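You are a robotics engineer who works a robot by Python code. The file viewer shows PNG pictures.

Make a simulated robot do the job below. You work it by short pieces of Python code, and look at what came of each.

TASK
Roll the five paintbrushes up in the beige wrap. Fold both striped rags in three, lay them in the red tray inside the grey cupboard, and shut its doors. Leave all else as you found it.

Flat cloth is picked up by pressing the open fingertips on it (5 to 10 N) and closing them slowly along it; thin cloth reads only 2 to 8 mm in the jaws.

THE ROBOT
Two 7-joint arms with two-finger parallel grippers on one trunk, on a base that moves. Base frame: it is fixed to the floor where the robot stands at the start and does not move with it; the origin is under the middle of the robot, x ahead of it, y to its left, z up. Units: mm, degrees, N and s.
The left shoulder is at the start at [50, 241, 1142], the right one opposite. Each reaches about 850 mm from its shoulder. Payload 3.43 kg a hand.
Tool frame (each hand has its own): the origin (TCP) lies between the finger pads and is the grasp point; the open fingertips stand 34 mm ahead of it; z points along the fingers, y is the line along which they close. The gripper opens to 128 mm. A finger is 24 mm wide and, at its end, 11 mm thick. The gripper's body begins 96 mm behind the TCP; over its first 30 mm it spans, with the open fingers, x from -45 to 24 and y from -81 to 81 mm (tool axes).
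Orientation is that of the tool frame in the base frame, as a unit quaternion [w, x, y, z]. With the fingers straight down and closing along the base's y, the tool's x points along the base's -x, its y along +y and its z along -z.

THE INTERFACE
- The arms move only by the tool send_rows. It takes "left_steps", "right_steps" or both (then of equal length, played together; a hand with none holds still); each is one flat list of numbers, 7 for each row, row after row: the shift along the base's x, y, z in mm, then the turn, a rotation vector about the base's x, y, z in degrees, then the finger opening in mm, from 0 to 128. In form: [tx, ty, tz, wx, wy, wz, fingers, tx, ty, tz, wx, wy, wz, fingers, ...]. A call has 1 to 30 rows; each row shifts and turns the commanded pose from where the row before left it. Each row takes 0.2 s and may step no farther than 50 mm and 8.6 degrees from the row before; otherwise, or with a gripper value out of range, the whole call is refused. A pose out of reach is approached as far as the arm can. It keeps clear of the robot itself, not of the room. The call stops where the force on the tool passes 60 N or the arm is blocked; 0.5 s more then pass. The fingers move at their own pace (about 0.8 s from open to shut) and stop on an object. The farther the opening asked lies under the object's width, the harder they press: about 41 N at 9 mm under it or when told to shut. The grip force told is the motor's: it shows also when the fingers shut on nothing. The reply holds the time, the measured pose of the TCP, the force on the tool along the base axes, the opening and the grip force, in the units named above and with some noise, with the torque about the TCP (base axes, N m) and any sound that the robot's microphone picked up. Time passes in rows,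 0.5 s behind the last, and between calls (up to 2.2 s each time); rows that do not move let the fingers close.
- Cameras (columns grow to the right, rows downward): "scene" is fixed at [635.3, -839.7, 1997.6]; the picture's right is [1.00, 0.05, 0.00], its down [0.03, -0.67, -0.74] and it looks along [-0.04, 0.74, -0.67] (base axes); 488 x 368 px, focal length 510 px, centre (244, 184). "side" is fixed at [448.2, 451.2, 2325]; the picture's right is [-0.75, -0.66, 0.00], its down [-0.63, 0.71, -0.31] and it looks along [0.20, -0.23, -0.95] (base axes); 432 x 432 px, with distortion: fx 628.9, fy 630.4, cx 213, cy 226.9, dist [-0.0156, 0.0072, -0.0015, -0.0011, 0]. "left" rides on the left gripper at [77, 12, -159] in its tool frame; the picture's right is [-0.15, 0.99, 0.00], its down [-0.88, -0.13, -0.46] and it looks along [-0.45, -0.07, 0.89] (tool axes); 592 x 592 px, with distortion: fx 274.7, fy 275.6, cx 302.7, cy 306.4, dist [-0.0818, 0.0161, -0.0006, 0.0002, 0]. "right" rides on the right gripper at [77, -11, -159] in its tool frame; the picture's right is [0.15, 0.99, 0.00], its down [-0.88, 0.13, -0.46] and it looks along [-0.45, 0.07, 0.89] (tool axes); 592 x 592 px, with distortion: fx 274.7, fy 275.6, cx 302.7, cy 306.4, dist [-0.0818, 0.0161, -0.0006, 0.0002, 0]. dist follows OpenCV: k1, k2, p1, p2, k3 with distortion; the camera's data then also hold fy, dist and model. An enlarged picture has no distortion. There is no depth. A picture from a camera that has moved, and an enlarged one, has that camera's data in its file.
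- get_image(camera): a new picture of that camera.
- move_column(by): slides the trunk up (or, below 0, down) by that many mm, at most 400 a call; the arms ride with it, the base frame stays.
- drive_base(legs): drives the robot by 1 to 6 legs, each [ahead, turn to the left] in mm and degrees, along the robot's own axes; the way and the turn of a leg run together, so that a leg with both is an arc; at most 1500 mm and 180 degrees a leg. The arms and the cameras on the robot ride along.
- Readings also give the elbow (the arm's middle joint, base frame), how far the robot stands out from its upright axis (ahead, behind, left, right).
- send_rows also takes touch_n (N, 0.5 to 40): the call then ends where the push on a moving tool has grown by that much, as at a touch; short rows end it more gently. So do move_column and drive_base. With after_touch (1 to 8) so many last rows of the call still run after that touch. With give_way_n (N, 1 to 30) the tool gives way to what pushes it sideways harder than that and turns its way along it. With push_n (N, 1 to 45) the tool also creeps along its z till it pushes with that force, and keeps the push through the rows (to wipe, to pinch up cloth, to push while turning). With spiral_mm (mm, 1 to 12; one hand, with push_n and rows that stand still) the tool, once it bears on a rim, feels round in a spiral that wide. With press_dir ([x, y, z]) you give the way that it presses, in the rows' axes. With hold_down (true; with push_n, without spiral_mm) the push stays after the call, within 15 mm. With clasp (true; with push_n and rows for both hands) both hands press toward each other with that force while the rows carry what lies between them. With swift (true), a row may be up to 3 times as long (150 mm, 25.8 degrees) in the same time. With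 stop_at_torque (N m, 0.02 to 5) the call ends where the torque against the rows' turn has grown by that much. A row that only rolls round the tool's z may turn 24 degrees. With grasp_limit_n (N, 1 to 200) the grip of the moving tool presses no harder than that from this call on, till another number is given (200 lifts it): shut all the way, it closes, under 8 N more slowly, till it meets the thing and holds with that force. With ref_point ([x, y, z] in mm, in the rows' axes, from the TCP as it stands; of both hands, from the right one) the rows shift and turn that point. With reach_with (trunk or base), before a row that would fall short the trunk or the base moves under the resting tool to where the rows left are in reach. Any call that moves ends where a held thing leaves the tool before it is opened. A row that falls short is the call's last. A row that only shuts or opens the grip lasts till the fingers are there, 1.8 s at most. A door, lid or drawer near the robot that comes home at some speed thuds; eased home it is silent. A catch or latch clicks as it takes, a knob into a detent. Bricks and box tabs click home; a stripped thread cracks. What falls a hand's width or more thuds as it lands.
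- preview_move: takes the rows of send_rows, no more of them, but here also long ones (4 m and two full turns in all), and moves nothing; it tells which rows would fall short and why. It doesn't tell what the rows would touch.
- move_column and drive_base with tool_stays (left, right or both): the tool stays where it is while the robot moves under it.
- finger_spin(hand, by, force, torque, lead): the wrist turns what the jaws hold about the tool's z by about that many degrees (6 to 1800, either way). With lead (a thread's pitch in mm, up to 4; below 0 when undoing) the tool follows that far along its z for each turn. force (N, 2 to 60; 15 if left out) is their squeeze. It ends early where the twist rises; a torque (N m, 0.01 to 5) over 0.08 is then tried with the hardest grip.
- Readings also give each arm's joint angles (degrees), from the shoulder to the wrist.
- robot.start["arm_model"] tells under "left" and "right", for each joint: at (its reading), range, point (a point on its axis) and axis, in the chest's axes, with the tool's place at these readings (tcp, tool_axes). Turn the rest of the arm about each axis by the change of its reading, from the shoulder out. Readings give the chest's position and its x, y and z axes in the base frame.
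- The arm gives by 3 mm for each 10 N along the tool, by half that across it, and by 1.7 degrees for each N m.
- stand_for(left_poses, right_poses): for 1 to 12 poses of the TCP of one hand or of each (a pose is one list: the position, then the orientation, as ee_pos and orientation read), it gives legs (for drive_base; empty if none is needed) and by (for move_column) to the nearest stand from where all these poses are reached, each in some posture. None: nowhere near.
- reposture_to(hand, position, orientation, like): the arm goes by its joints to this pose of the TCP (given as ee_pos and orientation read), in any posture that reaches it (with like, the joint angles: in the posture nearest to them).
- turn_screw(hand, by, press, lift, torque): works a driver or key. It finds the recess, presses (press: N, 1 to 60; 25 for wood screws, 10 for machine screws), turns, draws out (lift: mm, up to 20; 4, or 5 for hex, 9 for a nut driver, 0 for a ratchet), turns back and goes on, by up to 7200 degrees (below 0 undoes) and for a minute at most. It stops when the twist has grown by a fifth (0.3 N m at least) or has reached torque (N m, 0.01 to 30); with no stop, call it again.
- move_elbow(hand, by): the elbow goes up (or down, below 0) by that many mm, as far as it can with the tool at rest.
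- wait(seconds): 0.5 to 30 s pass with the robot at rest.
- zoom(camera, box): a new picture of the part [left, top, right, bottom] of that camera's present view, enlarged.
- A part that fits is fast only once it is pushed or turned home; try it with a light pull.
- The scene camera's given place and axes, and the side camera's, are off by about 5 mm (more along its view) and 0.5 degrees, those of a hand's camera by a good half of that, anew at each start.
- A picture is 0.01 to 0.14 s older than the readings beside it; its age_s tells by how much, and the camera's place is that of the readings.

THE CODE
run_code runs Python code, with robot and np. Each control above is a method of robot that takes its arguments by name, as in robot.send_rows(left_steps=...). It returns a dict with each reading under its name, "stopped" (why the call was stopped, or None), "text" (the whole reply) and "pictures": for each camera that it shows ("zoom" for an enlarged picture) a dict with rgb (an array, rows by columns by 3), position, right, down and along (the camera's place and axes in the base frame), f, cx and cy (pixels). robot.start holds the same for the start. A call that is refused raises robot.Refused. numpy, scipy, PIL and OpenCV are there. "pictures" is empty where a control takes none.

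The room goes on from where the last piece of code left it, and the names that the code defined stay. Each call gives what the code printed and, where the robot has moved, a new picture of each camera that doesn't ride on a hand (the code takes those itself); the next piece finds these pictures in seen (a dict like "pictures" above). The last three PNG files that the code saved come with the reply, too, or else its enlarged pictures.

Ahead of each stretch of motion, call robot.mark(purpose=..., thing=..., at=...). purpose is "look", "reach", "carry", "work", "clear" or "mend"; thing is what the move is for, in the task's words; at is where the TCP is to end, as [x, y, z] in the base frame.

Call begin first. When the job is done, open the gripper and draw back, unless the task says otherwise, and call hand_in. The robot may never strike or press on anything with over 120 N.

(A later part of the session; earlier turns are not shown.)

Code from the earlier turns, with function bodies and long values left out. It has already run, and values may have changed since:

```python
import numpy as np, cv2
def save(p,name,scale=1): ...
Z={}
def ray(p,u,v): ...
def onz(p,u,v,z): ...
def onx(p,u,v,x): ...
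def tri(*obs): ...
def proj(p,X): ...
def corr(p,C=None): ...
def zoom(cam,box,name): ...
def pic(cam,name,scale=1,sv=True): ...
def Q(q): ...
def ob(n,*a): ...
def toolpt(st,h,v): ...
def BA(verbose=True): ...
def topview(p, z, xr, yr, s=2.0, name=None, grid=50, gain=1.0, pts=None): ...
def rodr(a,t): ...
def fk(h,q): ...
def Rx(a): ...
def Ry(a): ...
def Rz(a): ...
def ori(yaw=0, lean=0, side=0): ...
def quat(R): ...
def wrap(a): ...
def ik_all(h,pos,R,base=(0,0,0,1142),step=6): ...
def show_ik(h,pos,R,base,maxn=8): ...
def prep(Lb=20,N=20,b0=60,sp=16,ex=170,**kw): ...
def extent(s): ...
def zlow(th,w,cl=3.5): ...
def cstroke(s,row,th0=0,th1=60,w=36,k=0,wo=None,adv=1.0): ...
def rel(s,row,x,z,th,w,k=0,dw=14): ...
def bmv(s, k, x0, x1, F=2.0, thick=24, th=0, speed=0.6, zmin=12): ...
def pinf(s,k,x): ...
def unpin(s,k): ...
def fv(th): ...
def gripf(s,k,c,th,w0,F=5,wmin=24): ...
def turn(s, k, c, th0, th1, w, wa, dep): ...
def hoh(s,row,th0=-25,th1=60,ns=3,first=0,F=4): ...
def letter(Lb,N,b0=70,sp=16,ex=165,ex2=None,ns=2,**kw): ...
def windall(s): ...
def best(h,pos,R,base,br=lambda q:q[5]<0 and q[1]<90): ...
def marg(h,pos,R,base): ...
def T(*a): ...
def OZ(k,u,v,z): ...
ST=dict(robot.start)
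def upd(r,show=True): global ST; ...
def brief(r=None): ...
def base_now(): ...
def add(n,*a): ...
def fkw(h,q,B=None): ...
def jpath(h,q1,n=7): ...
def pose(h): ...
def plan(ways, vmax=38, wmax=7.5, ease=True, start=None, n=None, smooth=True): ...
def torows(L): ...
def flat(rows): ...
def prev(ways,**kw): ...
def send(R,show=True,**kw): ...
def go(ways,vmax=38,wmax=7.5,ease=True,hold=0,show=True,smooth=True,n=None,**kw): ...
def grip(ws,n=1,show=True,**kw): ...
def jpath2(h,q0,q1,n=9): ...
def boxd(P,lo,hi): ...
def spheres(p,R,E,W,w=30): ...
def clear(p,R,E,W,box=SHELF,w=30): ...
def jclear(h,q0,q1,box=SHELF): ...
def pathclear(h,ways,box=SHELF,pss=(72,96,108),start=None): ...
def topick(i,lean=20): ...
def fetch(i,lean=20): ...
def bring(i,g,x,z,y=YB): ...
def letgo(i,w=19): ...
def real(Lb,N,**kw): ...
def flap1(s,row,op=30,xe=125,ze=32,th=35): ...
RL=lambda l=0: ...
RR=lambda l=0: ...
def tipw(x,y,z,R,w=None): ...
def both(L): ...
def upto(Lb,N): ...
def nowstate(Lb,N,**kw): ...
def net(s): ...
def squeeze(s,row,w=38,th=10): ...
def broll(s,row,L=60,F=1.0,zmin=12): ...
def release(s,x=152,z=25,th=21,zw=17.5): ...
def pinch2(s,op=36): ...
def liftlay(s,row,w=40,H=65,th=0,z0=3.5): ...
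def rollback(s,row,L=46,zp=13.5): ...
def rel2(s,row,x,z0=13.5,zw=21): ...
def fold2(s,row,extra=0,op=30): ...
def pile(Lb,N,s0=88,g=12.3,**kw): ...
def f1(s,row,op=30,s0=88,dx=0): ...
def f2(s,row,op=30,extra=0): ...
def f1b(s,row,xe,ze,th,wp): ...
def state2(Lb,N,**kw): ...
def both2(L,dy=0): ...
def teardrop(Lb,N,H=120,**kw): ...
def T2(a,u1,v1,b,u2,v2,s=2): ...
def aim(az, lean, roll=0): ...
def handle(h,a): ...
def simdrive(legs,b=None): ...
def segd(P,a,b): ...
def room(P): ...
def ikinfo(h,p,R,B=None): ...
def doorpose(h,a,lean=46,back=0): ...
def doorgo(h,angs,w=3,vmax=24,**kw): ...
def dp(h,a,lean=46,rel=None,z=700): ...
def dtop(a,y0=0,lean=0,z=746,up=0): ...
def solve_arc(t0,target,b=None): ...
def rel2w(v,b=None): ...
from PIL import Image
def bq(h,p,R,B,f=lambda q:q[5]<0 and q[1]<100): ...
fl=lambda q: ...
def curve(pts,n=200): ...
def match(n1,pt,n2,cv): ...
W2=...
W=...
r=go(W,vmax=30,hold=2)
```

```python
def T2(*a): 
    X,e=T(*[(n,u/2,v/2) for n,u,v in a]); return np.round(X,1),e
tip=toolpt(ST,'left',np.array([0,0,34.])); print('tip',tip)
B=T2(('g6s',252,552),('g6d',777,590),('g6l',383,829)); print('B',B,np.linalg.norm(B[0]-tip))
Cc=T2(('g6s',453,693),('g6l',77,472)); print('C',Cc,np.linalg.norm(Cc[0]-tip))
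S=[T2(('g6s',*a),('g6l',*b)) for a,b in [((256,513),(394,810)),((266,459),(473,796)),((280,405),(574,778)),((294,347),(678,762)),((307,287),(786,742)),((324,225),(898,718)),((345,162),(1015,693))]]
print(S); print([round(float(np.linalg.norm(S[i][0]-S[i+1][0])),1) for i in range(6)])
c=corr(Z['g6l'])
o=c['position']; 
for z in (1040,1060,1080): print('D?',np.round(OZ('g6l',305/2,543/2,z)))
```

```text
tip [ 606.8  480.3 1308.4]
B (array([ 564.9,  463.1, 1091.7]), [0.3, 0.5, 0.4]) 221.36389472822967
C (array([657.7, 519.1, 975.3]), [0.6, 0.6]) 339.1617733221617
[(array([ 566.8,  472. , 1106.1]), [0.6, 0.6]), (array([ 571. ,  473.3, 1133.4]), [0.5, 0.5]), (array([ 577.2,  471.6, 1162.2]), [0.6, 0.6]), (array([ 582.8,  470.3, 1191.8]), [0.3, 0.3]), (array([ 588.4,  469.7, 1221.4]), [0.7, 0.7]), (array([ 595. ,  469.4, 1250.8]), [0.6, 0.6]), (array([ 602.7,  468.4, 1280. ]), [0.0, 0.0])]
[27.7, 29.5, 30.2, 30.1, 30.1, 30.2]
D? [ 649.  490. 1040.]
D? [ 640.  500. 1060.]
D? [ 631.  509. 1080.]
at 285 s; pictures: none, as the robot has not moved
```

```python
def vh(yaw,tilt=0,lean=0):
    # vertical hand; tilt>0: hand body toward +y ; lean>0: body toward the robot
    return Rx(-tilt)@ori(yaw,lean)
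print(np.round(vh(0,20)[:,2],2))
def mg(h,tipp,R,B):
    p=np.array(tipp,float)-34*R[:,2]
    s=[x for x in ik_all(h,p,R,B) if x['q'][5]<0 and x['q'][1]<110 and x['E'][2]>870]
    return int(max(x['m'] for x in s)) if s else -99
def foldposes(yc,side,far,tilt=20,xn=588,xf=740):
    near='right' if far=='left' else 'left'
    out=[]
    for y,z,t in [(yc+side*103,802,0),(yc+side*35,880,-side*tilt*0.5),(yc-side*18,825,-side*tilt)]:
        yawf=-179.9 if far=='left' else 179.9
        out+= [(far,(xf,y,z),vh(yawf,t)),(near,(xn,y,z),vh(0,t))]
    return out
for yc in (-170,20):
  for xb in (200,240):
    for hd in (-40,-25,-10,5,20,35):
        B=(xb,-45,hd,1170)
        print(yc,xb,hd,{(s,f):min(mg(h,p,R,B) for h,p,R in foldposes(yc,s,f)) for s in (1,-1) for f in ('left','right')})
```

```text
[ 0.  -0.3 -0.9]
-170 200 -40 {(1, 'left'): -99, (1, 'right'): -99, (-1, 'left'): -99, (-1, 'right'): -99}
-170 200 -25 {(1, 'left'): 10, (1, 'right'): -99, (-1, 'left'): 9, (-1, 'right'): -99}
-170 200 -10 {(1, 'left'): -99, (1, 'right'): 3, (-1, 'left'): -99, (-1, 'right'): 5}
-170 200 5 {(1, 'left'): -99, (1, 'right'): -99, (-1, 'left'): -99, (-1, 'right'): -99}
-170 200 20 {(1, 'left'): -99, (1, 'right'): -99, (-1, 'left'): -99, (-1, 'right'): -99}
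-170 200 35 {(1, 'left'): -99, (1, 'right'): -99, (-1, 'left'): -99, (-1, 'right'): -99}
-170 240 -40 {(1, 'left'): -99, (1, 'right'): -99, (-1, 'left'): -99, (-1, 'right'): -99}
-170 240 -25 {(1, 'left'): 14, (1, 'right'): -99, (-1, 'left'): 11, (-1, 'right'): -99}
-170 240 -10 {(1, 'left'): -99, (1, 'right'): 4, (-1, 'left'): -99, (-1, 'right'): 5}
-170 240 5 {(1, 'left'): -99, (1, 'right'): -99, (-1, 'left'): -99, (-1, 'right'): -99}
-170 240 20 {(1, 'left'): -99, (1, 'right'): -99, (-1, 'left'): -99, (-1, 'right'): -99}
-170 240 35 {(1, 'left'): -99, (1, 'right'): -99, (-1, 'left'): -99, (-1, 'right'): -99}
20 200 -40 {(1, 'left'): -99, (1, 'right'): -99, (-1, 'left'): -99, (-1, 'right'): -99}
20 200 -25 {(1, 'left'): -99, (1, 'right'): -99, (-1, 'left'): -99, (-1, 'right'): -99}
20 200 -10 {(1, 'left'): -99, (1, 'right'): -99, (-1, 'left'): -99, (-1, 'right'): -99}
20 200 5 {(1, 'left'): 5, (1, 'right'): -99, (-1, 'left'): 7, (-1, 'right'): -99}
20 200 20 {(1, 'left'): -99, (1, 'right'): 4, (-1, 'left'): -99, (-1, 'right'): 5}
20 200 35 {(1, 'left'): -99, (1, 'right'): -99, (-1, 'left'): -99, (-1, 'right'): -99}
20 240 -40 {(1, 'left'): -99, (1, 'right'): -99, (-1, 'left'): -99, (-1, 'right'): -99}
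20 240 -25 {(1, 'left'): -99, (1, 'right'): -99, (-1, 'left'): -99, (-1, 'right'): -99}
20 240 -10 {(1, 'left'): -99, (1, 'right'): -99, (-1, 'left'): -99, (-1, 'right'): -99}
20 240 5 {(1, 'left'): 12, (1, 'right'): 1, (-1, 'left'): 10, (-1, 'right'): -99}
20 240 20 {(1, 'left'): -99, (1, 'right'): 7, (-1, 'left'): -99, (-1, 'right'): 8}
20 240 35 {(1, 'left'): -99, (1, 'right'): -99, (-1, 'left'): -99, (-1, 'right'): -99}
at 285 s; pictures: none, as the robot has not moved
```

```python
import itertools,time
t0=time.time()
def foldposes(yc,side,far,tilt=15,xn=588,xf=738):
    near='right' if far=='left' else 'left'
    out=[]
    for y,z,t in [(yc+side*103,802,0),(yc-side*18,825,-side*tilt)]:
        yawf=-179.9 if far=='left' else 179.9
        out+= [(far,(xf,y,z),vh(yawf,t)),(near,(xn,y,z),vh(0,t))]
    return out
for yc in (-185,0):
  for xb,yb in [(245,-45),(245,20),(245,80),(245,150),(210,80)]:
    res=[]
    br=np.degrees(np.arctan2(yc-yb,663-xb))
    for dh in (-16,-12,-8,-4,0):
        B=(xb,yb,br+dh,1170)
        res.append((round(br+dh),[min(mg(h,p,R,B) for h,p,R in foldposes(yc,s,'left')) for s in (1,-1)]))
    print(yc,xb,yb,res)
print(time.time()-t0)
```

```text
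-185 245 -45 [(-35, [6, 9]), (-31, [11, 13]), (-27, [15, 17]), (-23, [19, 16]), (-19, [13, 7])]
-185 245 20 [(-42, [8, 11]), (-38, [13, 15]), (-34, [17, 19]), (-30, [18, 12]), (-26, [8, -99])]
-185 245 80 [(-48, [9, 11]), (-44, [14, 16]), (-40, [19, 13]), (-36, [9, -99]), (-32, [-99, -99])]
-185 245 150 [(-55, [9, 11]), (-51, [14, -99]), (-47, [-99, -99]), (-43, [-99, -99]), (-39, [-99, -99])]
-185 210 80 [(-46, [6, 8]), (-42, [11, -99]), (-38, [-99, -99]), (-34, [-99, -99]), (-30, [-99, -99])]
0 245 -45 [(-10, [-99, 1]), (-6, [3, 6]), (-2, [7, 10]), (2, [12, 14]), (6, [13, 9])]
0 245 20 [(-19, [2, 4]), (-15, [6, 9]), (-11, [10, 13]), (-7, [14, 17]), (-3, [14, 10])]
0 245 80 [(-27, [4, 7]), (-23, [8, 11]), (-19, [13, 14]), (-15, [17, 17]), (-11, [14, 10])]
0 245 150 [(-36, [7, 9]), (-32, [11, 13]), (-28, [15, 17]), (-24, [20, 16]), (-20, [12, 7])]
0 210 80 [(-26, [2, 5]), (-22, [7, 9]), (-18, [11, 14]), (-14, [16, 11]), (-10, [7, -99])]
3.7392678260803223
at 285 s; pictures: none, as the robot has not moved
```

```python
def bt(h,tipp,R,B,f=lambda q:q[5]<0 and q[1]<110):
    return bq(h,np.array(tipp,float)-34*R[:,2],R,B,f)
for yc,hds in [(-185,(-34,-28)),(0,(-8,))]:
  for hd in hds:
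    B=(245,25,hd,1196); print(yc,hd)
    for x,z in [(560,1090),(545,1000),(680,950),(775,830)]:
        print('  ',x,z,'L',bt('left',(x,yc+100,z),aim(-80,50),B),' R',bt('right',(x,yc-105,z),aim(80,25),B))
B=(245,25,25,1196)
for az in (25,35,45):
    R=aim(az,68,-90); print('blue',az,bt('left',(835,505,1213),R,B))
for tgt in [(245,25)]:
    b=base_now(); d=np.array(tgt)-np.array(b[:2]); print(np.degrees(np.arctan2(d[1],d[0])),np.linalg.norm(d))
```

```text
-185 -34
   560 1090 L None  R (30, [116, 37, -102, 90, 133, -82, -63], [250, -476, 1307])
   545 1000 L None  R (39, [108, 42, -105, 99, 125, -73, -63], [239, -492, 1266])
   680 950 L (4, [5, 1, 15, 140, 45, -108, -32], [467, 181, 889])  R (38, [96, 17, -102, 61, 125, -76, -75], [362, -430, 1224])
   775 830 L (33, [1, 16, 10, 111, 54, -79, -45], [492, 256, 899])  R None
-185 -28
   560 1090 L None  R (30, [115, 47, -99, 97, 129, -84, -58], [258, -496, 1289])
   545 1000 L None  R (38, [105, 52, -100, 106, 120, -75, -58], [245, -510, 1245])
   680 950 L (8, [8, 6, 4, 135, 46, -103, -27], [476, 216, 894])  R (40, [98, 27, -103, 71, 123, -74, -71], [366, -455, 1229])
   775 830 L (38, [8, 21, -3, 106, 56, -74, -42], [505, 283, 911])  R None
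0 -8
   560 1090 L None  R (17, [81, 45, -49, 126, 109, -96, -4], [460, -458, 1174])
   545 1000 L None  R (8, [53, 41, -37, 135, 91, -102, -6], [436, -440, 1064])
   680 950 L (21, [13, 30, 2, 123, 78, -94, -37], [427, 402, 940])  R (38, [83, 43, -82, 106, 97, -72, -27], [470, -449, 1171])
   775 830 L (53, [28, 45, -35, 91, 92, -61, -58], [477, 451, 1005])  R (51, [77, 29, -92, 75, 100, -61, -47], [515, -388, 1134])
blue 25 (52, [103, 38, -88, 91, 43, -63, -25], [342, 528, 1257])
blue 35 (46, [112, 30, -100, 88, 43, -69, -12], [364, 500, 1296])
blue 45 (37, [114, 22, -104, 81, 45, -77, -4], [392, 469, 1312])
-72.59915872196144 306.63276080679964
at 285 s; pictures: none, as the robot has not moved
```

```python
def foldposes(yc,side,far,tilt=15,xn=592,xf=742,ln=5,lf=15):
    near='right' if far=='left' else 'left'
    out=[]
    for y,z,t in [(yc+side*103,802,0),(yc-side*18,825,-side*tilt)]:
        yawf=-179.9 if far=='left' else 179.9
        out+= [(far,(xf,y,z),vh(yawf,t,lf)),(near,(xn,y,z),vh(0,t,ln))]
    return out
for yc in (-195,-15):
  for xb,yb in [(170,-55),(195,-55),(195,0),(220,-50)]:
   for far in ('left','right'):
    res=[]
    br=np.degrees(np.arctan2(yc-yb,663-xb))
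    for dh in ((-12,-8,-4,0) if far=='left' else (0,4,8,12)):
        B=(xb,yb,br+dh,1196)
        res.append((round(br+dh),[min(mg(h,p,R,B) for h,p,R in foldposes(yc,s,far)) for s in (1,-1)]))
    print(yc,xb,yb,far,res)
for yc,Bs in [(-195,[(195,-55,-12,1196),(195,-55,-20,1196),(170,-55,-12,1196)]),(-15,[(195,-55,3,1196),(170,-55,3,1196)])]:
  for B in Bs:
    print(yc,B)
    for x,z in [(555,1090),(545,1000),(680,950),(775,830)]:
        print('  ',x,z,'L',bt('left',(x,yc+100,z),aim(-90,45),B),' R',bt('right',(x,yc-105,z),aim(90,20),B))
```

```text
-195 170 -55 left [(-28, [8, 11]), (-24, [13, 16]), (-20, [14, 6]), (-16, [4, -99])]
-195 170 -55 right [(-16, [9, 9]), (-12, [7, 3]), (-8, [1, -99]), (-4, [-99, -99])]
-195 195 -55 left [(-29, [10, 12]), (-25, [14, 17]), (-21, [18, 12]), (-17, [10, 3])]
-195 195 -55 right [(-17, [12, 11]), (-13, [9, 5]), (-9, [3, -99]), (-5, [-99, -99])]
-195 195 0 left [(-35, [11, 14]), (-31, [16, 16]), (-27, [14, 6]), (-23, [4, -99])]
-195 195 0 right [(-23, [11, 7]), (-19, [5, 0]), (-15, [-99, -99]), (-11, [-99, -99])]
-195 220 -50 left [(-30, [11, 14]), (-26, [16, 18]), (-22, [20, 16]), (-18, [14, 8])]
-195 220 -50 right [(-18, [15, 12]), (-14, [10, 6]), (-10, [4, 1]), (-6, [-99, -99])]
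-15 170 -55 left [(-7, [-99, 3]), (-3, [4, 8]), (1, [10, 13]), (5, [13, 8])]
-15 170 -55 right [(5, [5, 11]), (9, [13, 14]), (13, [12, 9]), (17, [7, 4])]
-15 195 -55 left [(-7, [1, 4]), (-3, [6, 9]), (1, [11, 14]), (5, [16, 12])]
-15 195 -55 right [(5, [10, 14]), (9, [17, 15]), (13, [13, 10]), (17, [8, 5])]
-15 195 0 left [(-14, [4, 7]), (-10, [9, 12]), (-6, [14, 16]), (-2, [15, 10])]
-15 195 0 right [(-2, [11, 15]), (2, [15, 12]), (6, [10, 7]), (10, [6, 2])]
-15 220 -50 left [(-7, [3, 6]), (-3, [7, 10]), (1, [12, 15]), (5, [17, 14])]
-15 220 -50 right [(5, [13, 17]), (9, [17, 15]), (13, [13, 11]), (17, [9, 6])]
-195 (195, -55, -12, 1196)
   555 1090 L (11, [50, 29, -21, 132, 87, -101, 1], [541, 265, 1033])  R (33, [128, 52, -111, 106, 130, -81, -53], [309, -563, 1317])
   545 1000 L (7, [26, 20, -15, 137, 70, -106, -14], [458, 239, 941])  R (30, [100, 58, -91, 114, 112, -81, -47], [316, -585, 1226])
   680 950 L (37, [44, 40, -39, 107, 84, -75, -32], [512, 320, 1032])  R (41, [100, 37, -105, 79, 118, -74, -65], [410, -520, 1237])
   775 830 L (58, [57, 36, -66, 72, 102, -56, -60], [547, 288, 1059])  R (28, [72, 10, -60, 31, 78, -86, -87], [475, -399, 1109])
-195 (195, -55, -20, 1196)
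   555 1090 L (5, [43, 31, -8, 139, 89, -107, 6], [563, 237, 1016])  R (32, [120, 41, -103, 97, 129, -83, -55], [300, -549, 1314])
   545 1000 L (0, [19, 19, -1, 144, 70, -113, -13], [464, 208, 924])  R (38, [110, 44, -105, 106, 120, -73, -54], [300, -565, 1273])
   680 950 L (29, [29, 44, -20, 114, 81, -80, -30], [516, 308, 1005])  R (38, [98, 23, -103, 68, 119, -76, -70], [398, -494, 1232])
   775 830 L (60, [52, 50, -64, 82, 104, -51, -57], [565, 305, 1070])  R None
-195 (170, -55, -12, 1196)
   555 1090 L (16, [53, 34, -25, 127, 89, -95, -3], [518, 288, 1053])  R (32, [125, 49, -109, 100, 129, -82, -54], [303, -554, 1315])
   545 1000 L (12, [30, 25, -17, 132, 73, -100, -15], [448, 262, 959])  R (36, [107, 54, -101, 108, 116, -77, -51], [306, -575, 1250])
   680 950 L (43, [52, 42, -47, 100, 90, -70, -35], [502, 323, 1058])  R (39, [99, 32, -104, 71, 119, -75, -68], [402, -503, 1233])
   775 830 L (55, [59, 33, -67, 63, 105, -58, -65], [533, 269, 1065])  R None
-15 (195, -55, 3, 1196)
   555 1090 L (25, [58, 58, -33, 119, 116, -86, -33], [375, 453, 1118])  R (24, [102, 46, -74, 120, 114, -87, -9], [491, -491, 1250])
   545 1000 L (20, [30, 47, -15, 123, 100, -93, -38], [343, 419, 1020])  R (16, [69, 42, -54, 128, 93, -96, -6], [496, -478, 1121])
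   680 950 L (45, [69, 51, -70, 90, 116, -70, -62], [420, 426, 1126])  R (45, [97, 40, -98, 98, 105, -69, -32], [516, -464, 1223])
   775 830 L (43, [66, 28, -74, 46, 118, -72, -88], [487, 330, 1087])  R (48, [82, 26, -98, 65, 105, -64, -53], [548, -396, 1154])
-15 (170, -55, 3, 1196)
   555 1090 L (30, [68, 59, -45, 113, 118, -82, -38], [357, 456, 1144])  R (29, [109, 46, -84, 114, 116, -83, -15], [461, -489, 1273])
   545 1000 L (26, [37, 51, -24, 118, 102, -88, -41], [332, 430, 1046])  R (21, [76, 44, -62, 123, 95, -91, -10], [473, -484, 1148])
   680 950 L (43, [71, 47, -71, 83, 117, -71, -65], [412, 412, 1129])  R (45, [96, 37, -97, 91, 106, -70, -36], [499, -451, 1221])
   775 830 L (27, [61, 13, -32, 29, 79, -87, -93], [477, 264, 1063])  R (44, [79, 22, -91, 55, 102, -68, -58], [527, -373, 1139])
at 285 s; pictures: none, as the robot has not moved
```

```python
pts=np.array([[-282,-265,0],[-282,-265,1060],[42,-525,0],[42,-525,900.]])
for k,v in Z.items():
    try:
        c=corr(v); uv=proj(c,pts); h,w=v['rgb'].shape[:2]
        d=(pts-np.array(v['position']))@np.array(v['along'])
        ang=np.degrees(np.arccos(d/np.linalg.norm(pts-np.array(v['position']),axis=1)))
        ok=[(i,np.round(uv[i]).tolist()) for i in range(4) if d[i]>0 and ang[i]<58 and 0<=uv[i,0]<w and 0<=uv[i,1]<h]
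        if ok: print(k,ok)
    except Exception as e: pass
print([k for k in robot.start['pictures']])
for k,v in robot.start['pictures'].items():
    uv=proj(v,pts); print(k,np.round(v['position']),np.round(v['along'],2),np.round(uv).tolist())
```

```text
z8 [(0, [88.0, 135.0]), (2, [38.0, 376.0])]
l1 [(2, [103.0, 82.0])]
r1 [(2, [216.0, 52.0])]
l2 [(0, [46.0, 368.0]), (2, [134.0, 388.0])]
l3 [(0, [43.0, 363.0]), (2, [133.0, 382.0]), (3, [77.0, 583.0])]
l4 [(0, [80.0, 275.0]), (2, [176.0, 321.0])]
l5 [(0, [90.0, 271.0]), (2, [181.0, 315.0])]
l6 [(0, [87.0, 272.0]), (2, [178.0, 316.0])]
l7 [(0, [80.0, 273.0]), (2, [171.0, 316.0])]
l8 [(0, [85.0, 271.0]), (2, [175.0, 315.0])]
l9 [(0, [87.0, 272.0]), (2, [177.0, 316.0])]
r9 [(0, [517.0, 251.0]), (2, [470.0, 169.0])]
l10 [(0, [99.0, 293.0]), (2, [192.0, 337.0])]
r10 [(0, [549.0, 210.0]), (2, [499.0, 107.0])]
la [(0, [2.0, 299.0]), (2, [141.0, 388.0])]
l11 [(0, [218.0, 251.0]), (2, [278.0, 302.0]), (3, [103.0, 452.0])]
r11 [(0, [407.0, 183.0]), (2, [368.0, 100.0])]
l12 [(0, [63.0, 299.0]), (2, [153.0, 340.0])]
r12 [(0, [588.0, 218.0]), (2, [548.0, 121.0])]
l13 [(0, [96.0, 294.0]), (2, [189.0, 338.0])]
r13 [(0, [551.0, 209.0]), (2, [500.0, 108.0])]
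l14 [(0, [103.0, 290.0]), (2, [193.0, 332.0])]
r14 [(0, [541.0, 208.0]), (2, [491.0, 111.0])]
l16 [(0, [77.0, 282.0]), (2, [170.0, 325.0])]
r16 [(0, [563.0, 238.0]), (2, [521.0, 148.0])]
l17 [(0, [72.0, 284.0]), (2, [166.0, 327.0])]
l18 [(0, [64.0, 284.0]), (2, [157.0, 327.0])]
l19 [(0, [53.0, 300.0]), (2, [144.0, 342.0])]
r19 [(2, [563.0, 124.0])]
l20 [(2, [88.0, 380.0])]
l21 [(0, [58.0, 298.0]), (2, [147.0, 339.0])]
r21 [(2, [557.0, 124.0])]
l22 [(0, [74.0, 293.0]), (2, [163.0, 335.0])]
r22 [(0, [573.0, 215.0]), (2, [531.0, 120.0])]
l23 [(2, [100.0, 355.0])]
l24 [(2, [81.0, 359.0])]
l25 [(2, [27.0, 399.0])]
l26 [(2, [38.0, 403.0])]
g5l [(2, [74.0, 508.0]), (3, [245.0, 565.0])]
['scene', 'right', 'left', 'side']
scene [ 635. -840. 1998.] [-0.   0.7 -0.7] [[-7.0, 485.0], [-172.0, 314.0], [60.0, 582.0], [-53.0, 483.0]]
right [ 227.  -17. 1499.] [ 0.5  0.1 -0.9] [[261.0, 31.0], [-2575.0, -11136.0], [199.0, 109.0], [17.0, 4.0]]
left [ 293.  380. 1447.] [ 0.5 -0.1 -0.9] [[134.0, 51.0], [-66987.0, -55927.0], [109.0, 146.0], [-299.0, 76.0]]
side [ 448.  451. 2325.] [ 0.2 -0.2 -0.9] [[499.0, 413.0], [734.0, 399.0], [466.0, 300.0], [610.0, 226.0]]
at 285 s; pictures: none, as the robot has not moved
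```

```python
Image.fromarray(np.concatenate([robot.start['pictures']['right']['rgb'],robot.start['pictures']['left']['rgb']],1)).save('st.png')
Image.fromarray(np.concatenate([Z['l11']['rgb'],Z['r11']['rgb']],1)).save('l11b.png')
```

```text
at 285 s; pictures: st.png, l11b.png
```

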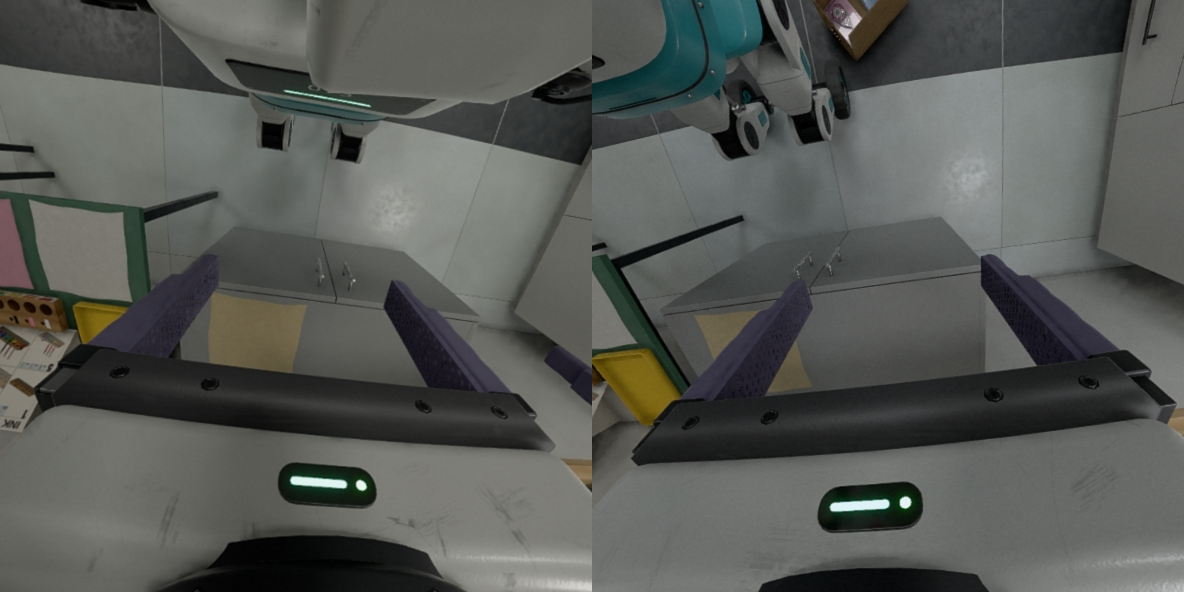

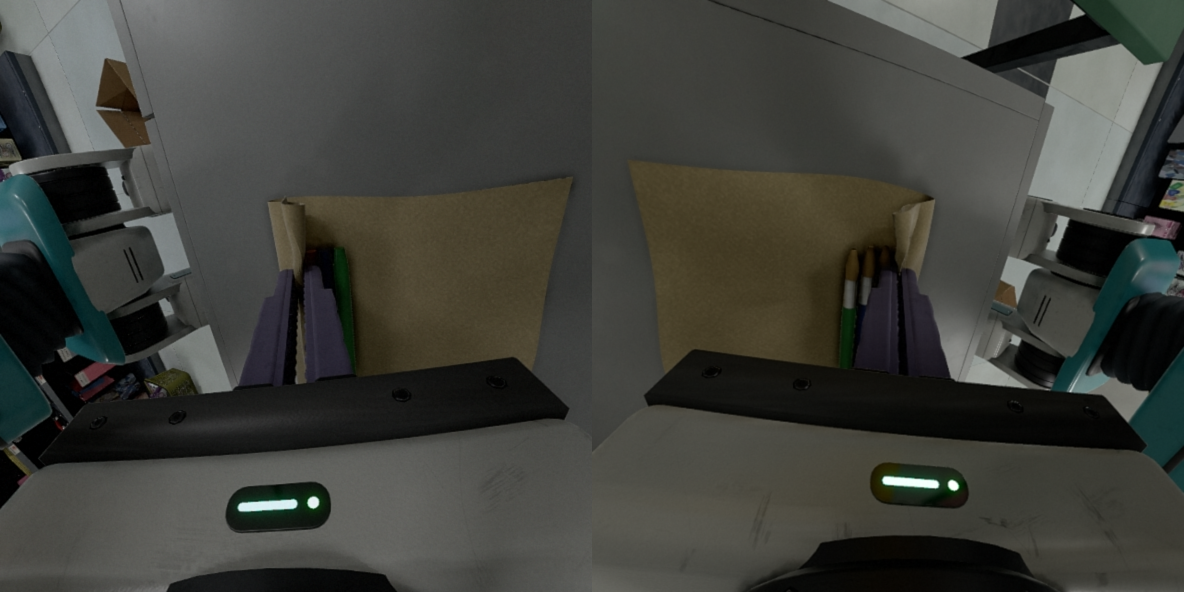

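```python
robot.mark(purpose='carry',thing='green striped rag',at=[660,-15,1317])
r=robot.move_elbow(hand='left',by=110); upd(r)
E=np.array(ST['left_elbow']); b=base_now(); print('elbow radius',np.linalg.norm(E[:2]-np.array(b[:2])),E[2])
P=simdrive([[0,-84],[376,0],[0,68]]); print(np.round(P[-1],1),room(P))
```

```text
left [580.5, 499.6, 1317.0] F [-1.7, 0.4, 0.9] w 2.0 g 41.1 q [170, 77, -130, 135, 92, -38, -54] E [223.0, 859.0, 1277.0]
right [600.1, 104.0, 929.3] F [2.0, -1.8, 0.8] w 39.8 g 0.1 q [26, 61, -36, 134, 46, -75, 37] E [303.0, -186.0, 1059.0]
base [153.4, 317.6, 1.2] chest [156.8, 317.7, 1196.6] t 287.9
elbow radius 545.8554020983945 1277.0
[200.5 -55.4 -14.8] {'box': 298, 'cupboard': 354, 'leg': 423, 'left': 350, 'right': 323}
at 288 s; pictures: scene, side
```

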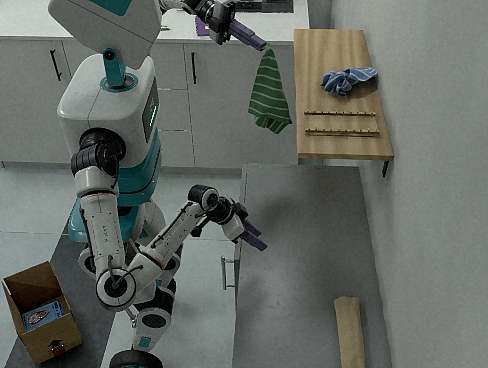

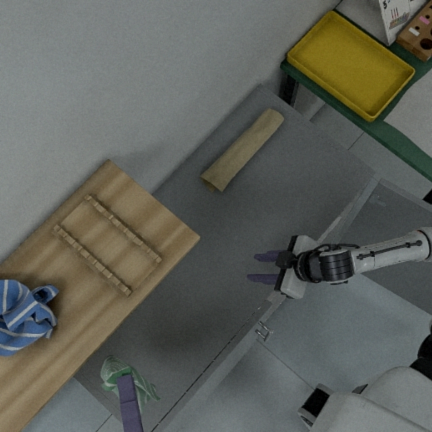

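```python
r=robot.drive_base(legs=[[0,-83],[376,0],[0,66]]); upd(r); print(r['stopped'])
```

```text
left [655.6, -38.3, 1316.6] F [-2.5, 1.1, 0.0] w 2.0 g 40.9 q [169, 77, -129, 135, 91, -37, -54] E [445.0, 423.0, 1275.0]
right [537.0, -415.9, 929.3] F [1.6, -1.3, 0.2] w 39.8 g 0.1 q [26, 61, -36, 134, 46, -75, 37] E [158.0, -585.0, 1059.0]
base [191.2, -58.9, -19.2] chest [194.7, -62.2, 1196.6] t 296.9
None
at 297 s; pictures: scene, side
```

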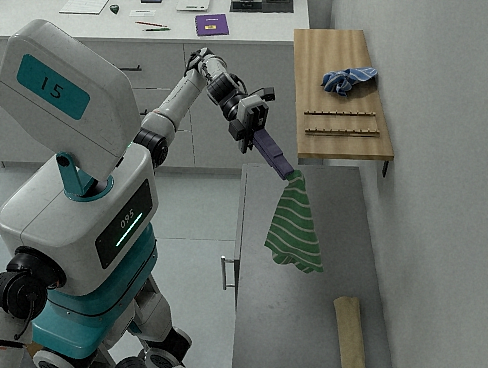

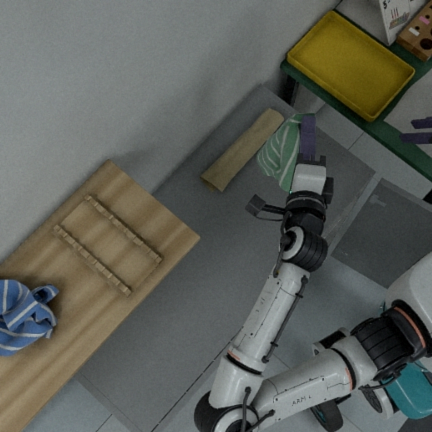

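```python
def bright(n,sc=2,g=0.7,k=1.15,pts=None):
    im=Z[n]['rgb'].astype(float); im=np.clip(255*(im/255)**g*k,0,255).astype(np.uint8)
    I=Image.fromarray(im).resize((int(im.shape[1]*sc),int(im.shape[0]*sc)),Image.LANCZOS)
    if pts is not None:
        from PIL import ImageDraw
        d=ImageDraw.Draw(I)
        for u,v in (proj(corr(Z[n]),np.array(pts,float)))*sc: d.ellipse([u-4,v-4,u+4,v+4],outline=(255,0,0))
    I.save(n+'b.png')
def zq(cam,box,n,**k):
    import os
    zoom(cam,box,n)
    try: os.remove(n+'.png')
    except: pass
    bright(n,**k)
zq('scene',[225,160,385,285],'g7s'); zq('side',[245,105,335,195],'g7d'); zq('left',[0,140,320,400],'g7l',sc=1.5)
```

```text
at 300 s; pictures: g7sb.png, g7db.png, g7lb.png
```

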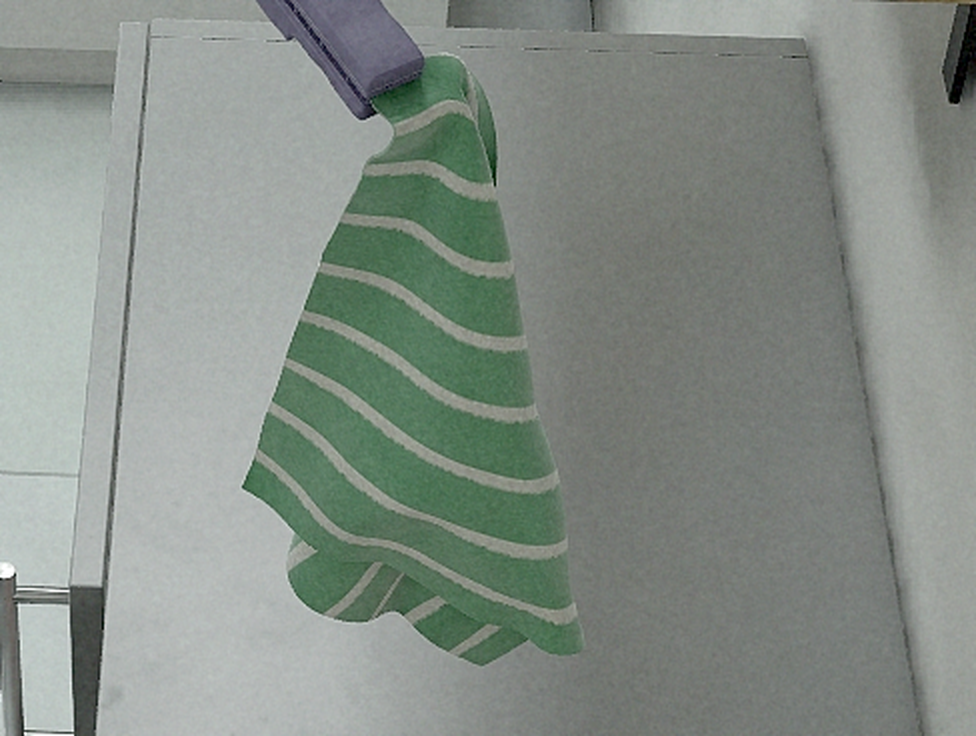

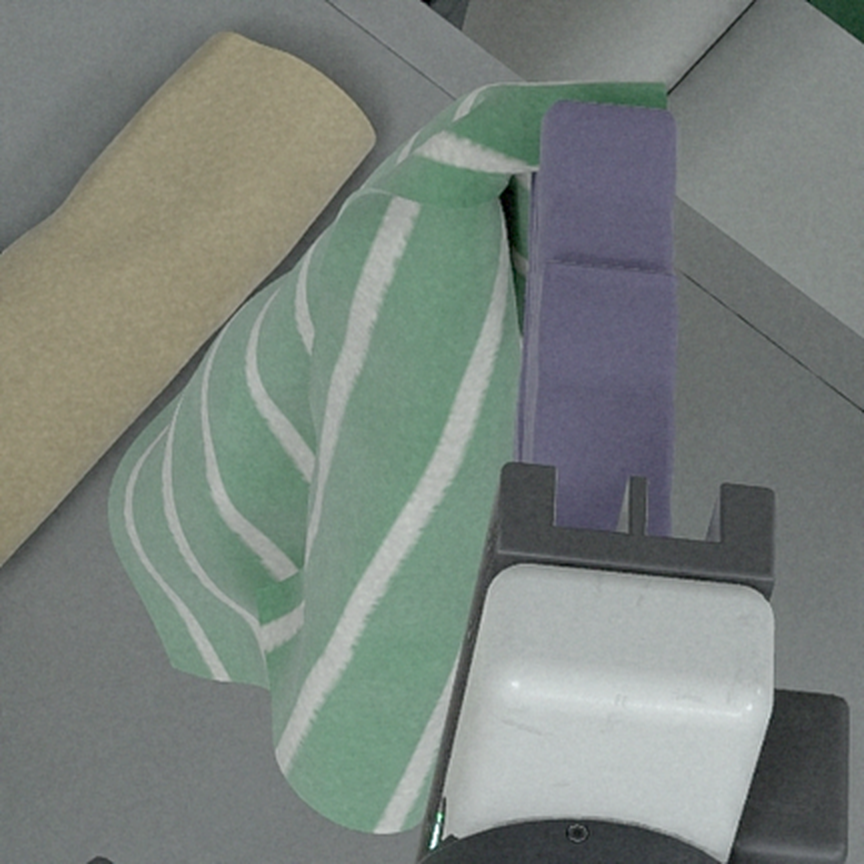

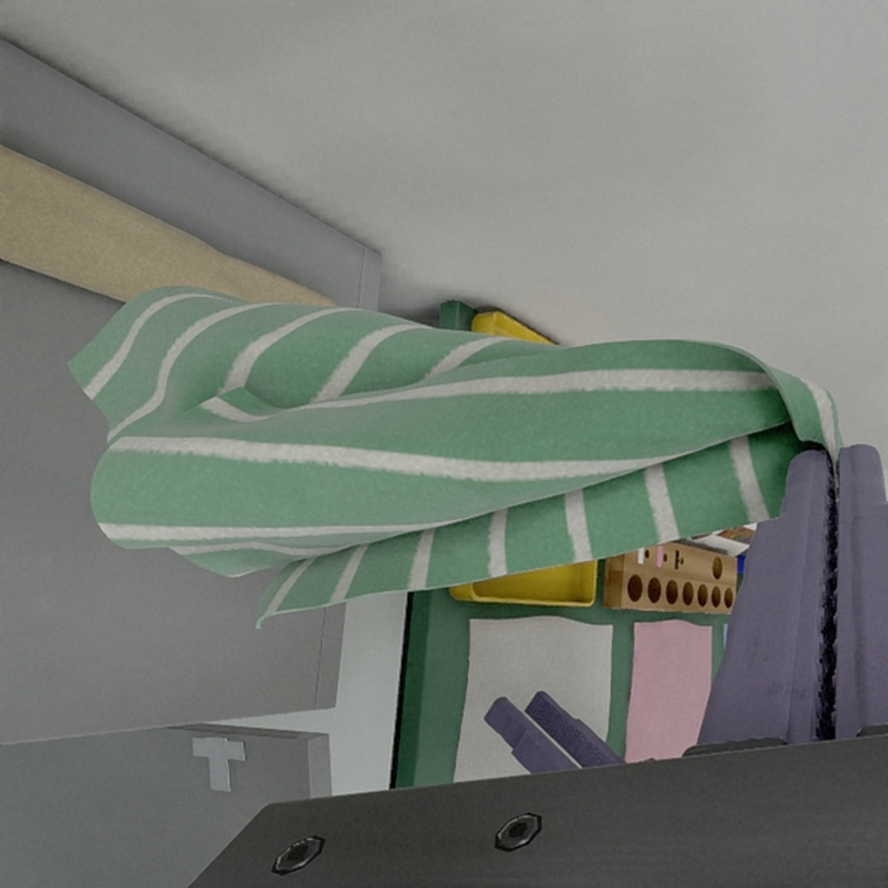

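```python
B,e=T(('g7s',243/2,487/2),('g7l',258/1.5,629/1.5)); print(B,e, 'tip',toolpt(ST,'left',np.array([0,0,34.])))
print([np.round(OZ('g6d',u/2,v/2,z)) for (u,v),z in [((777,590),1092),((740,570),1088),((700,510),1080),((620,432),1065),((735,617),1106)]])
Bn=base_now()
tipL=toolpt(ST,'left',np.array([0,0,34.]))
for dL in [(0,0),(40,-80),(50,-120),(60,-150)]:
    Bp=B+[dL[0],dL[1],0]
    print(dL,'L',bq('left',pose('left')[0]+[dL[0],dL[1],0],pose('left')[1],Bn,lambda q:q[5]<0 and q[1]<110))
    for az in (0,15):
      for ln in (95,110):
        R=aim(az,ln); print('   ',az,ln,bt('right',Bp+R[:,2]*25+[0,0,8],R,Bn),bt('right',Bp-R[:,2]*50+[0,0,8],R,Bn))
```

```text
[ 627.   -58.3 1091.3] [0.8, 0.8] tip [ 674.5  -65.4 1308.5]
[array([ 565.,  464., 1092.]), array([ 572.,  465., 1088.]), array([ 586.,  463., 1080.]), array([ 608.,  462., 1065.]), array([ 566.,  472., 1106.])]
(0, 0) L (9, [63, 28, 3, 135, 66, -105, -67], [604, 205, 1088])
    0 95 (20, [50, -3, -91, 117, -43, -93, 72], [392, -347, 996]) (18, [1, -5, -78, 126, -72, -63, 46], [184, -263, 890])
    0 110 (23, [36, 0, -88, 109, -69, -76, 77], [339, -345, 947]) (26, [19, 4, -89, 115, -84, -72, 74], [257, -338, 904])
    15 95 (19, [8, -3, -60, 125, -37, -46, 32], [223, -288, 893]) (6, [-30, -13, -52, 137, -15, -27, -19], [55, -177, 932])
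    15 110 (27, [15, 5, -66, 116, -71, -37, 72], [238, -339, 898]) (19, [-22, -2, -49, 125, -112, -5, 91], [68, -243, 906])
(40, -80) L (18, [65, 21, -12, 126, 52, -95, -69], [610, 167, 1092])
    0 95 (22, [19, 1, -59, 122, -47, -58, 47], [267, -329, 906]) (11, [-19, -11, -51, 133, -51, -34, 19], [105, -204, 907])
    0 110 (31, [25, 9, -68, 113, -71, -54, 77], [278, -374, 918]) (23, [-8, 3, -54, 121, -95, -31, 77], [129, -293, 888])
    15 95 (18, [5, -4, -39, 126, -9, -38, 7], [211, -284, 891]) (4, [-22, -17, -31, 139, 16, -38, -38], [104, -175, 919])
    15 110 (27, [9, 6, -46, 117, -55, -17, 60], [210, -340, 892]) (17, [-19, -4, -31, 126, 71, -10, -81], [91, -243, 900])
(50, -120) L (22, [67, 20, -19, 121, 48, -90, -67], [613, 153, 1101])
    0 95 (20, [10, -2, -46, 124, -39, -46, 33], [229, -301, 894]) (8, [-18, -12, -43, 136, -33, -32, 6], [108, -203, 907])
    0 110 (29, [14, 7, -53, 115, -72, -38, 72], [232, -354, 899]) (20, [-14, 0, -42, 123, -94, -17, 78], [107, -271, 892])
    15 95 (17, [5, -3, -31, 126, 4, -37, -3], [211, -292, 891]) (4, [-17, -16, -22, 140, 25, -43, -39], [126, -194, 908])
    15 110 (26, [7, 7, -38, 117, -37, -12, 45], [203, -347, 892]) (17, [-16, -3, -24, 126, 74, -14, -78], [101, -259, 895])
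(60, -150) L (27, [70, 20, -26, 117, 46, -85, -65], [617, 149, 1114])
    0 95 (20, [10, -1, -40, 124, -32, -43, 28], [228, -309, 894]) (7, [-18, -14, -35, 137, -19, -32, -6], [117, -199, 907])
    0 110 (28, [13, 9, -47, 115, -69, -33, 72], [226, -362, 899]) (19, [-14, -1, -35, 124, -87, -11, 74], [108, -266, 892])
    15 95 (18, [6, -3, -25, 125, 14, -38, -11], [217, -297, 891]) (5, [-12, -13, -16, 139, 31, -46, -37], [144, -218, 898])
    15 110 (27, [7, 8, -33, 116, -10, -8, 20], [203, -350, 893]) (18, [-13, 0, -20, 125, 77, -16, -76], [113, -279, 890])
at 300 s; pictures: none, as the robot has not moved
```

```python
pL,RLh=pose('left'); dL=np.array([90,-80,0.])
Bp=B+dL; R=aim(-5,105)
pre=Bp-R[:,2]*(45+34)+[0,0,8]
W={'left':[(pL+dL*0.6,RLh,0),(pL+dL,RLh,0)],'right':[((600,-300,1000),aim(0,70),50),(pre,R,56)]}
prev(W)
robot.mark(purpose='reach',thing='green striped rag (second corner)',at=[float(v) for v in Bp])
r=go(W,vmax=30,hold=3); print(r['stopped'])
```

```text
preview 11 rows: every row is in reach
left [745.9, -118.5, 1316.2] F [-1.6, 1.2, 0.1] w 2.0 g 40.6 q [142, 58, -117, 117, 78, -27, -45] E [514.0, 350.0, 1334.0]
right [640.9, -131.3, 1078.8] F [1.9, -4.2, -1.0] w 55.8 g 0.1 q [17, 4, -68, 114, -73, -58, 68] E [256.0, -340.0, 902.0]
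base [191.2, -58.9, -19.2] chest [194.8, -62.2, 1196.9] t 304.2
None
at 304 s; pictures: scene, side
```

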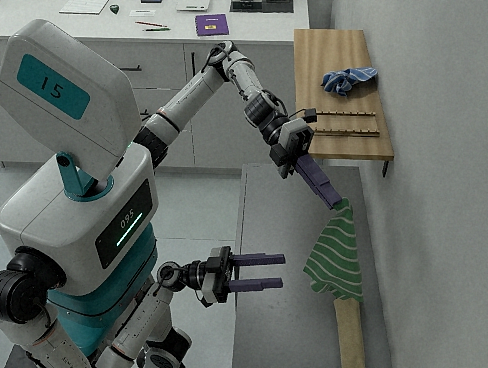

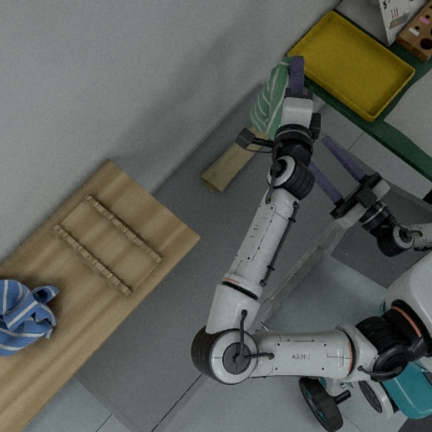

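```python
zq('scene',[255,200,415,325],'g8s'); zq('left',[0,160,320,400],'g8l',sc=1.5); zq('right',[170,120,430,380],'g8r',sc=1.5)
```

```text
at 306 s; pictures: g8sb.png, g8lb.png, g8rb.png
```

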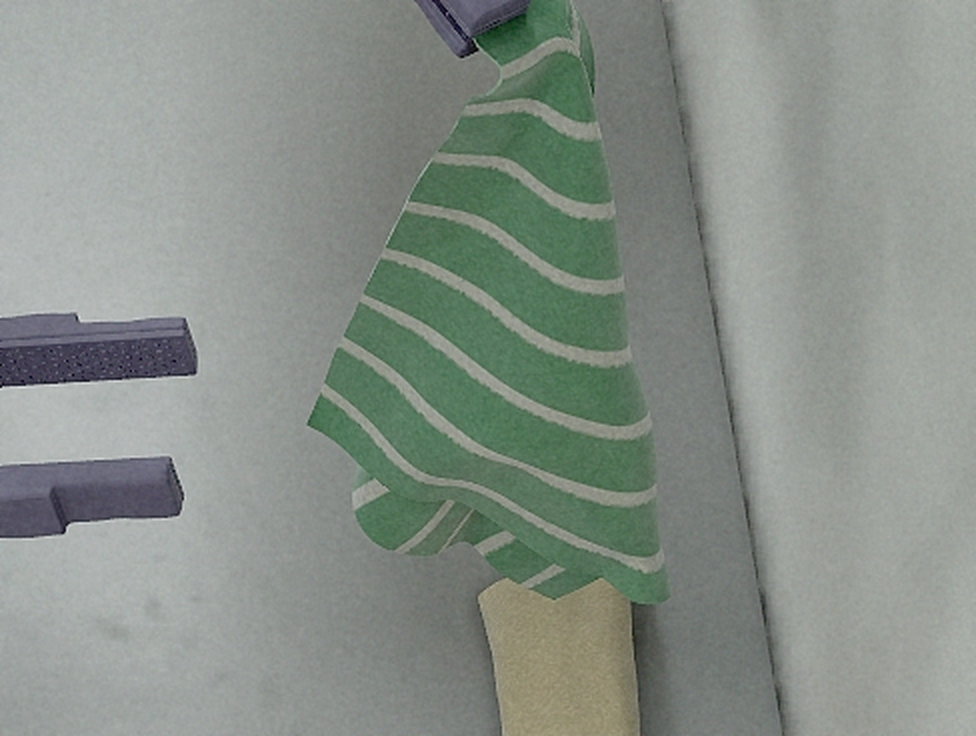

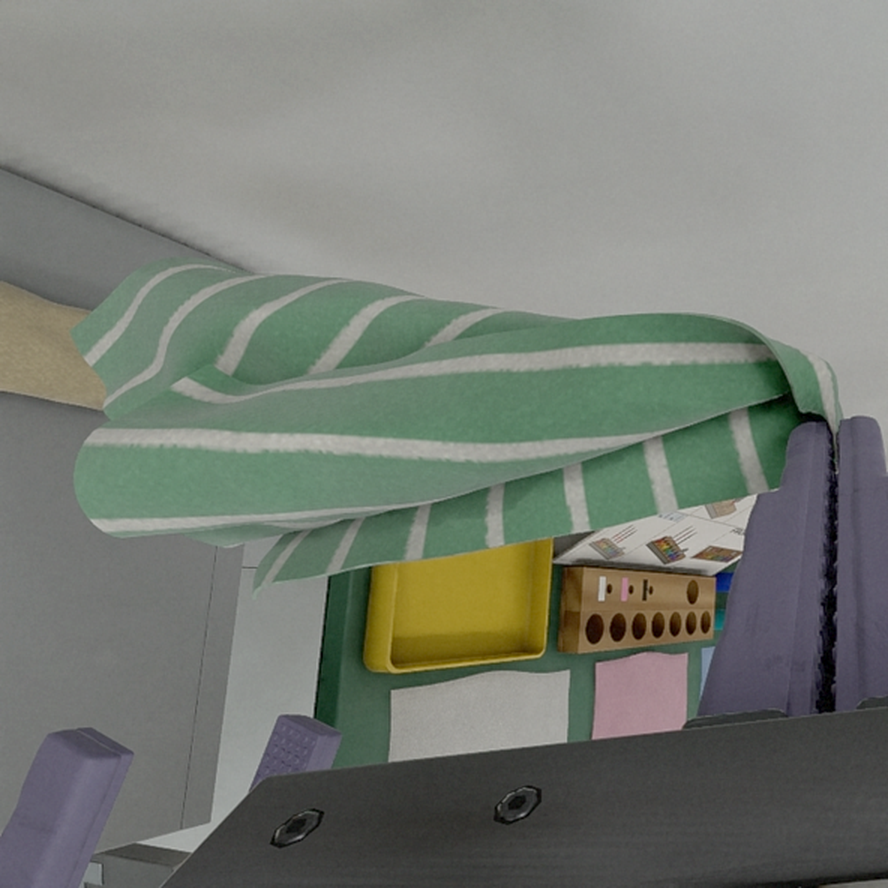

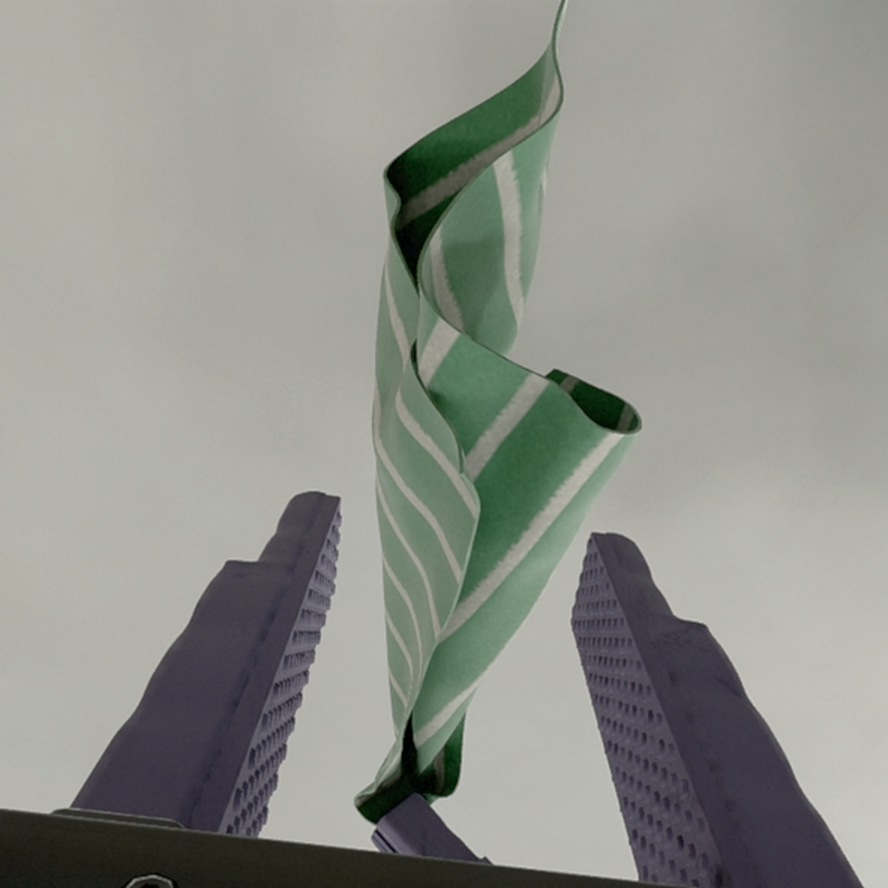

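```python
def TT(*a):
    X,e=T(*[(n,u/s,v/s) for n,u,v,s in a]); return np.round(X,1),e
B=TT(('g8s',307,424,2),('g8l',255,598,1.5),('g8r',463,463,1.5)); print('B',B)
print('s8',TT(('g8s',324,389,2),('g8l',264,582,1.5),('g8r',476,507,1.5)))
print('s7',TT(('g8s',341,342,2),('g8l',331,571,1.5),('g8r',460,578,1.5)))
print('pleat stripe2',TT(('g8l',80,437,1.5),('g8r',618,437,1.5)))
print('pleat stripe3',TT(('g8l',98,525,1.5),('g8r',540,380,1.5)))
print('edge',match('g8s',(345/2,450/2),'g8r',np.array([(463,463),(445,420),(420,375),(412,340)])/1.5))
print('edge',match('g8s',(390/2,495/2),'g8r',np.array([(463,463),(445,420),(420,375),(412,340)])/1.5))
print(toolpt(ST,'right',np.array([0,0,34.])))
```

```text
B (array([ 719.3, -138.5, 1089.6]), [0.9, 0.5, 1.0])
s8 (array([ 724.6, -132.4, 1104.4]), [0.3, 1.1, 1.2])
s7 (array([ 728.6, -133.4, 1133.4]), [0.3, 1.1, 1.2])
pleat stripe2 (array([ 765.7,  -89.2, 1094. ]), [5.3, 5.3])
pleat stripe3 (array([ 740.9, -114.4, 1066.6]), [9.4, 9.4])
edge (array([ 733.5, -145.8, 1085.9]), 0.1, array([298., 283.]))
edge (array([ 750.6, -158.3, 1076.1]), 0.0, array([277., 238.]))
[ 673.6 -134.1 1087.6]
at 306 s; pictures: none, as the robot has not moved
```

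```python
R=aim(-8,112); tipp=B[0]+27*R[:,2]-6*R[:,0]; p=tipp-34*R[:,2]; print(tipp)
W={'right':[(p-R[:,2]*30,R,46),(p,R,42)]}
prev(W)
robot.mark(purpose='reach',thing='green striped rag (second corner)',at=[float(v) for v in p])
r=go(W,vmax=22,show=False)
r=grip({'right':0},1)
zq('scene',[255,200,415,325],'g9s'); zq('right',[200,170,400,370],'g9r',sc=1.5)
```

```text
[ 741.9 -141.7 1105.3]
preview 3 rows: every row is in reach
left [745.8, -118.2, 1316.3] F [-1.1, 0.6, 0.4] w 2.0 g 41.2 q [142, 58, -117, 117, 78, -27, -45] E [514.0, 350.0, 1334.0]
right [710.9, -137.6, 1092.4] F [0.3, -3.4, -1.3] w 2.0 g 41.0 q [25, -2, -64, 98, -80, -55, 81] E [305.0, -326.0, 921.0]
base [191.2, -58.9, -19.2] chest [194.8, -62.1, 1196.9] t 308.0
at 309 s; pictures: scene, side, g9sb.png, g9rb.png
```

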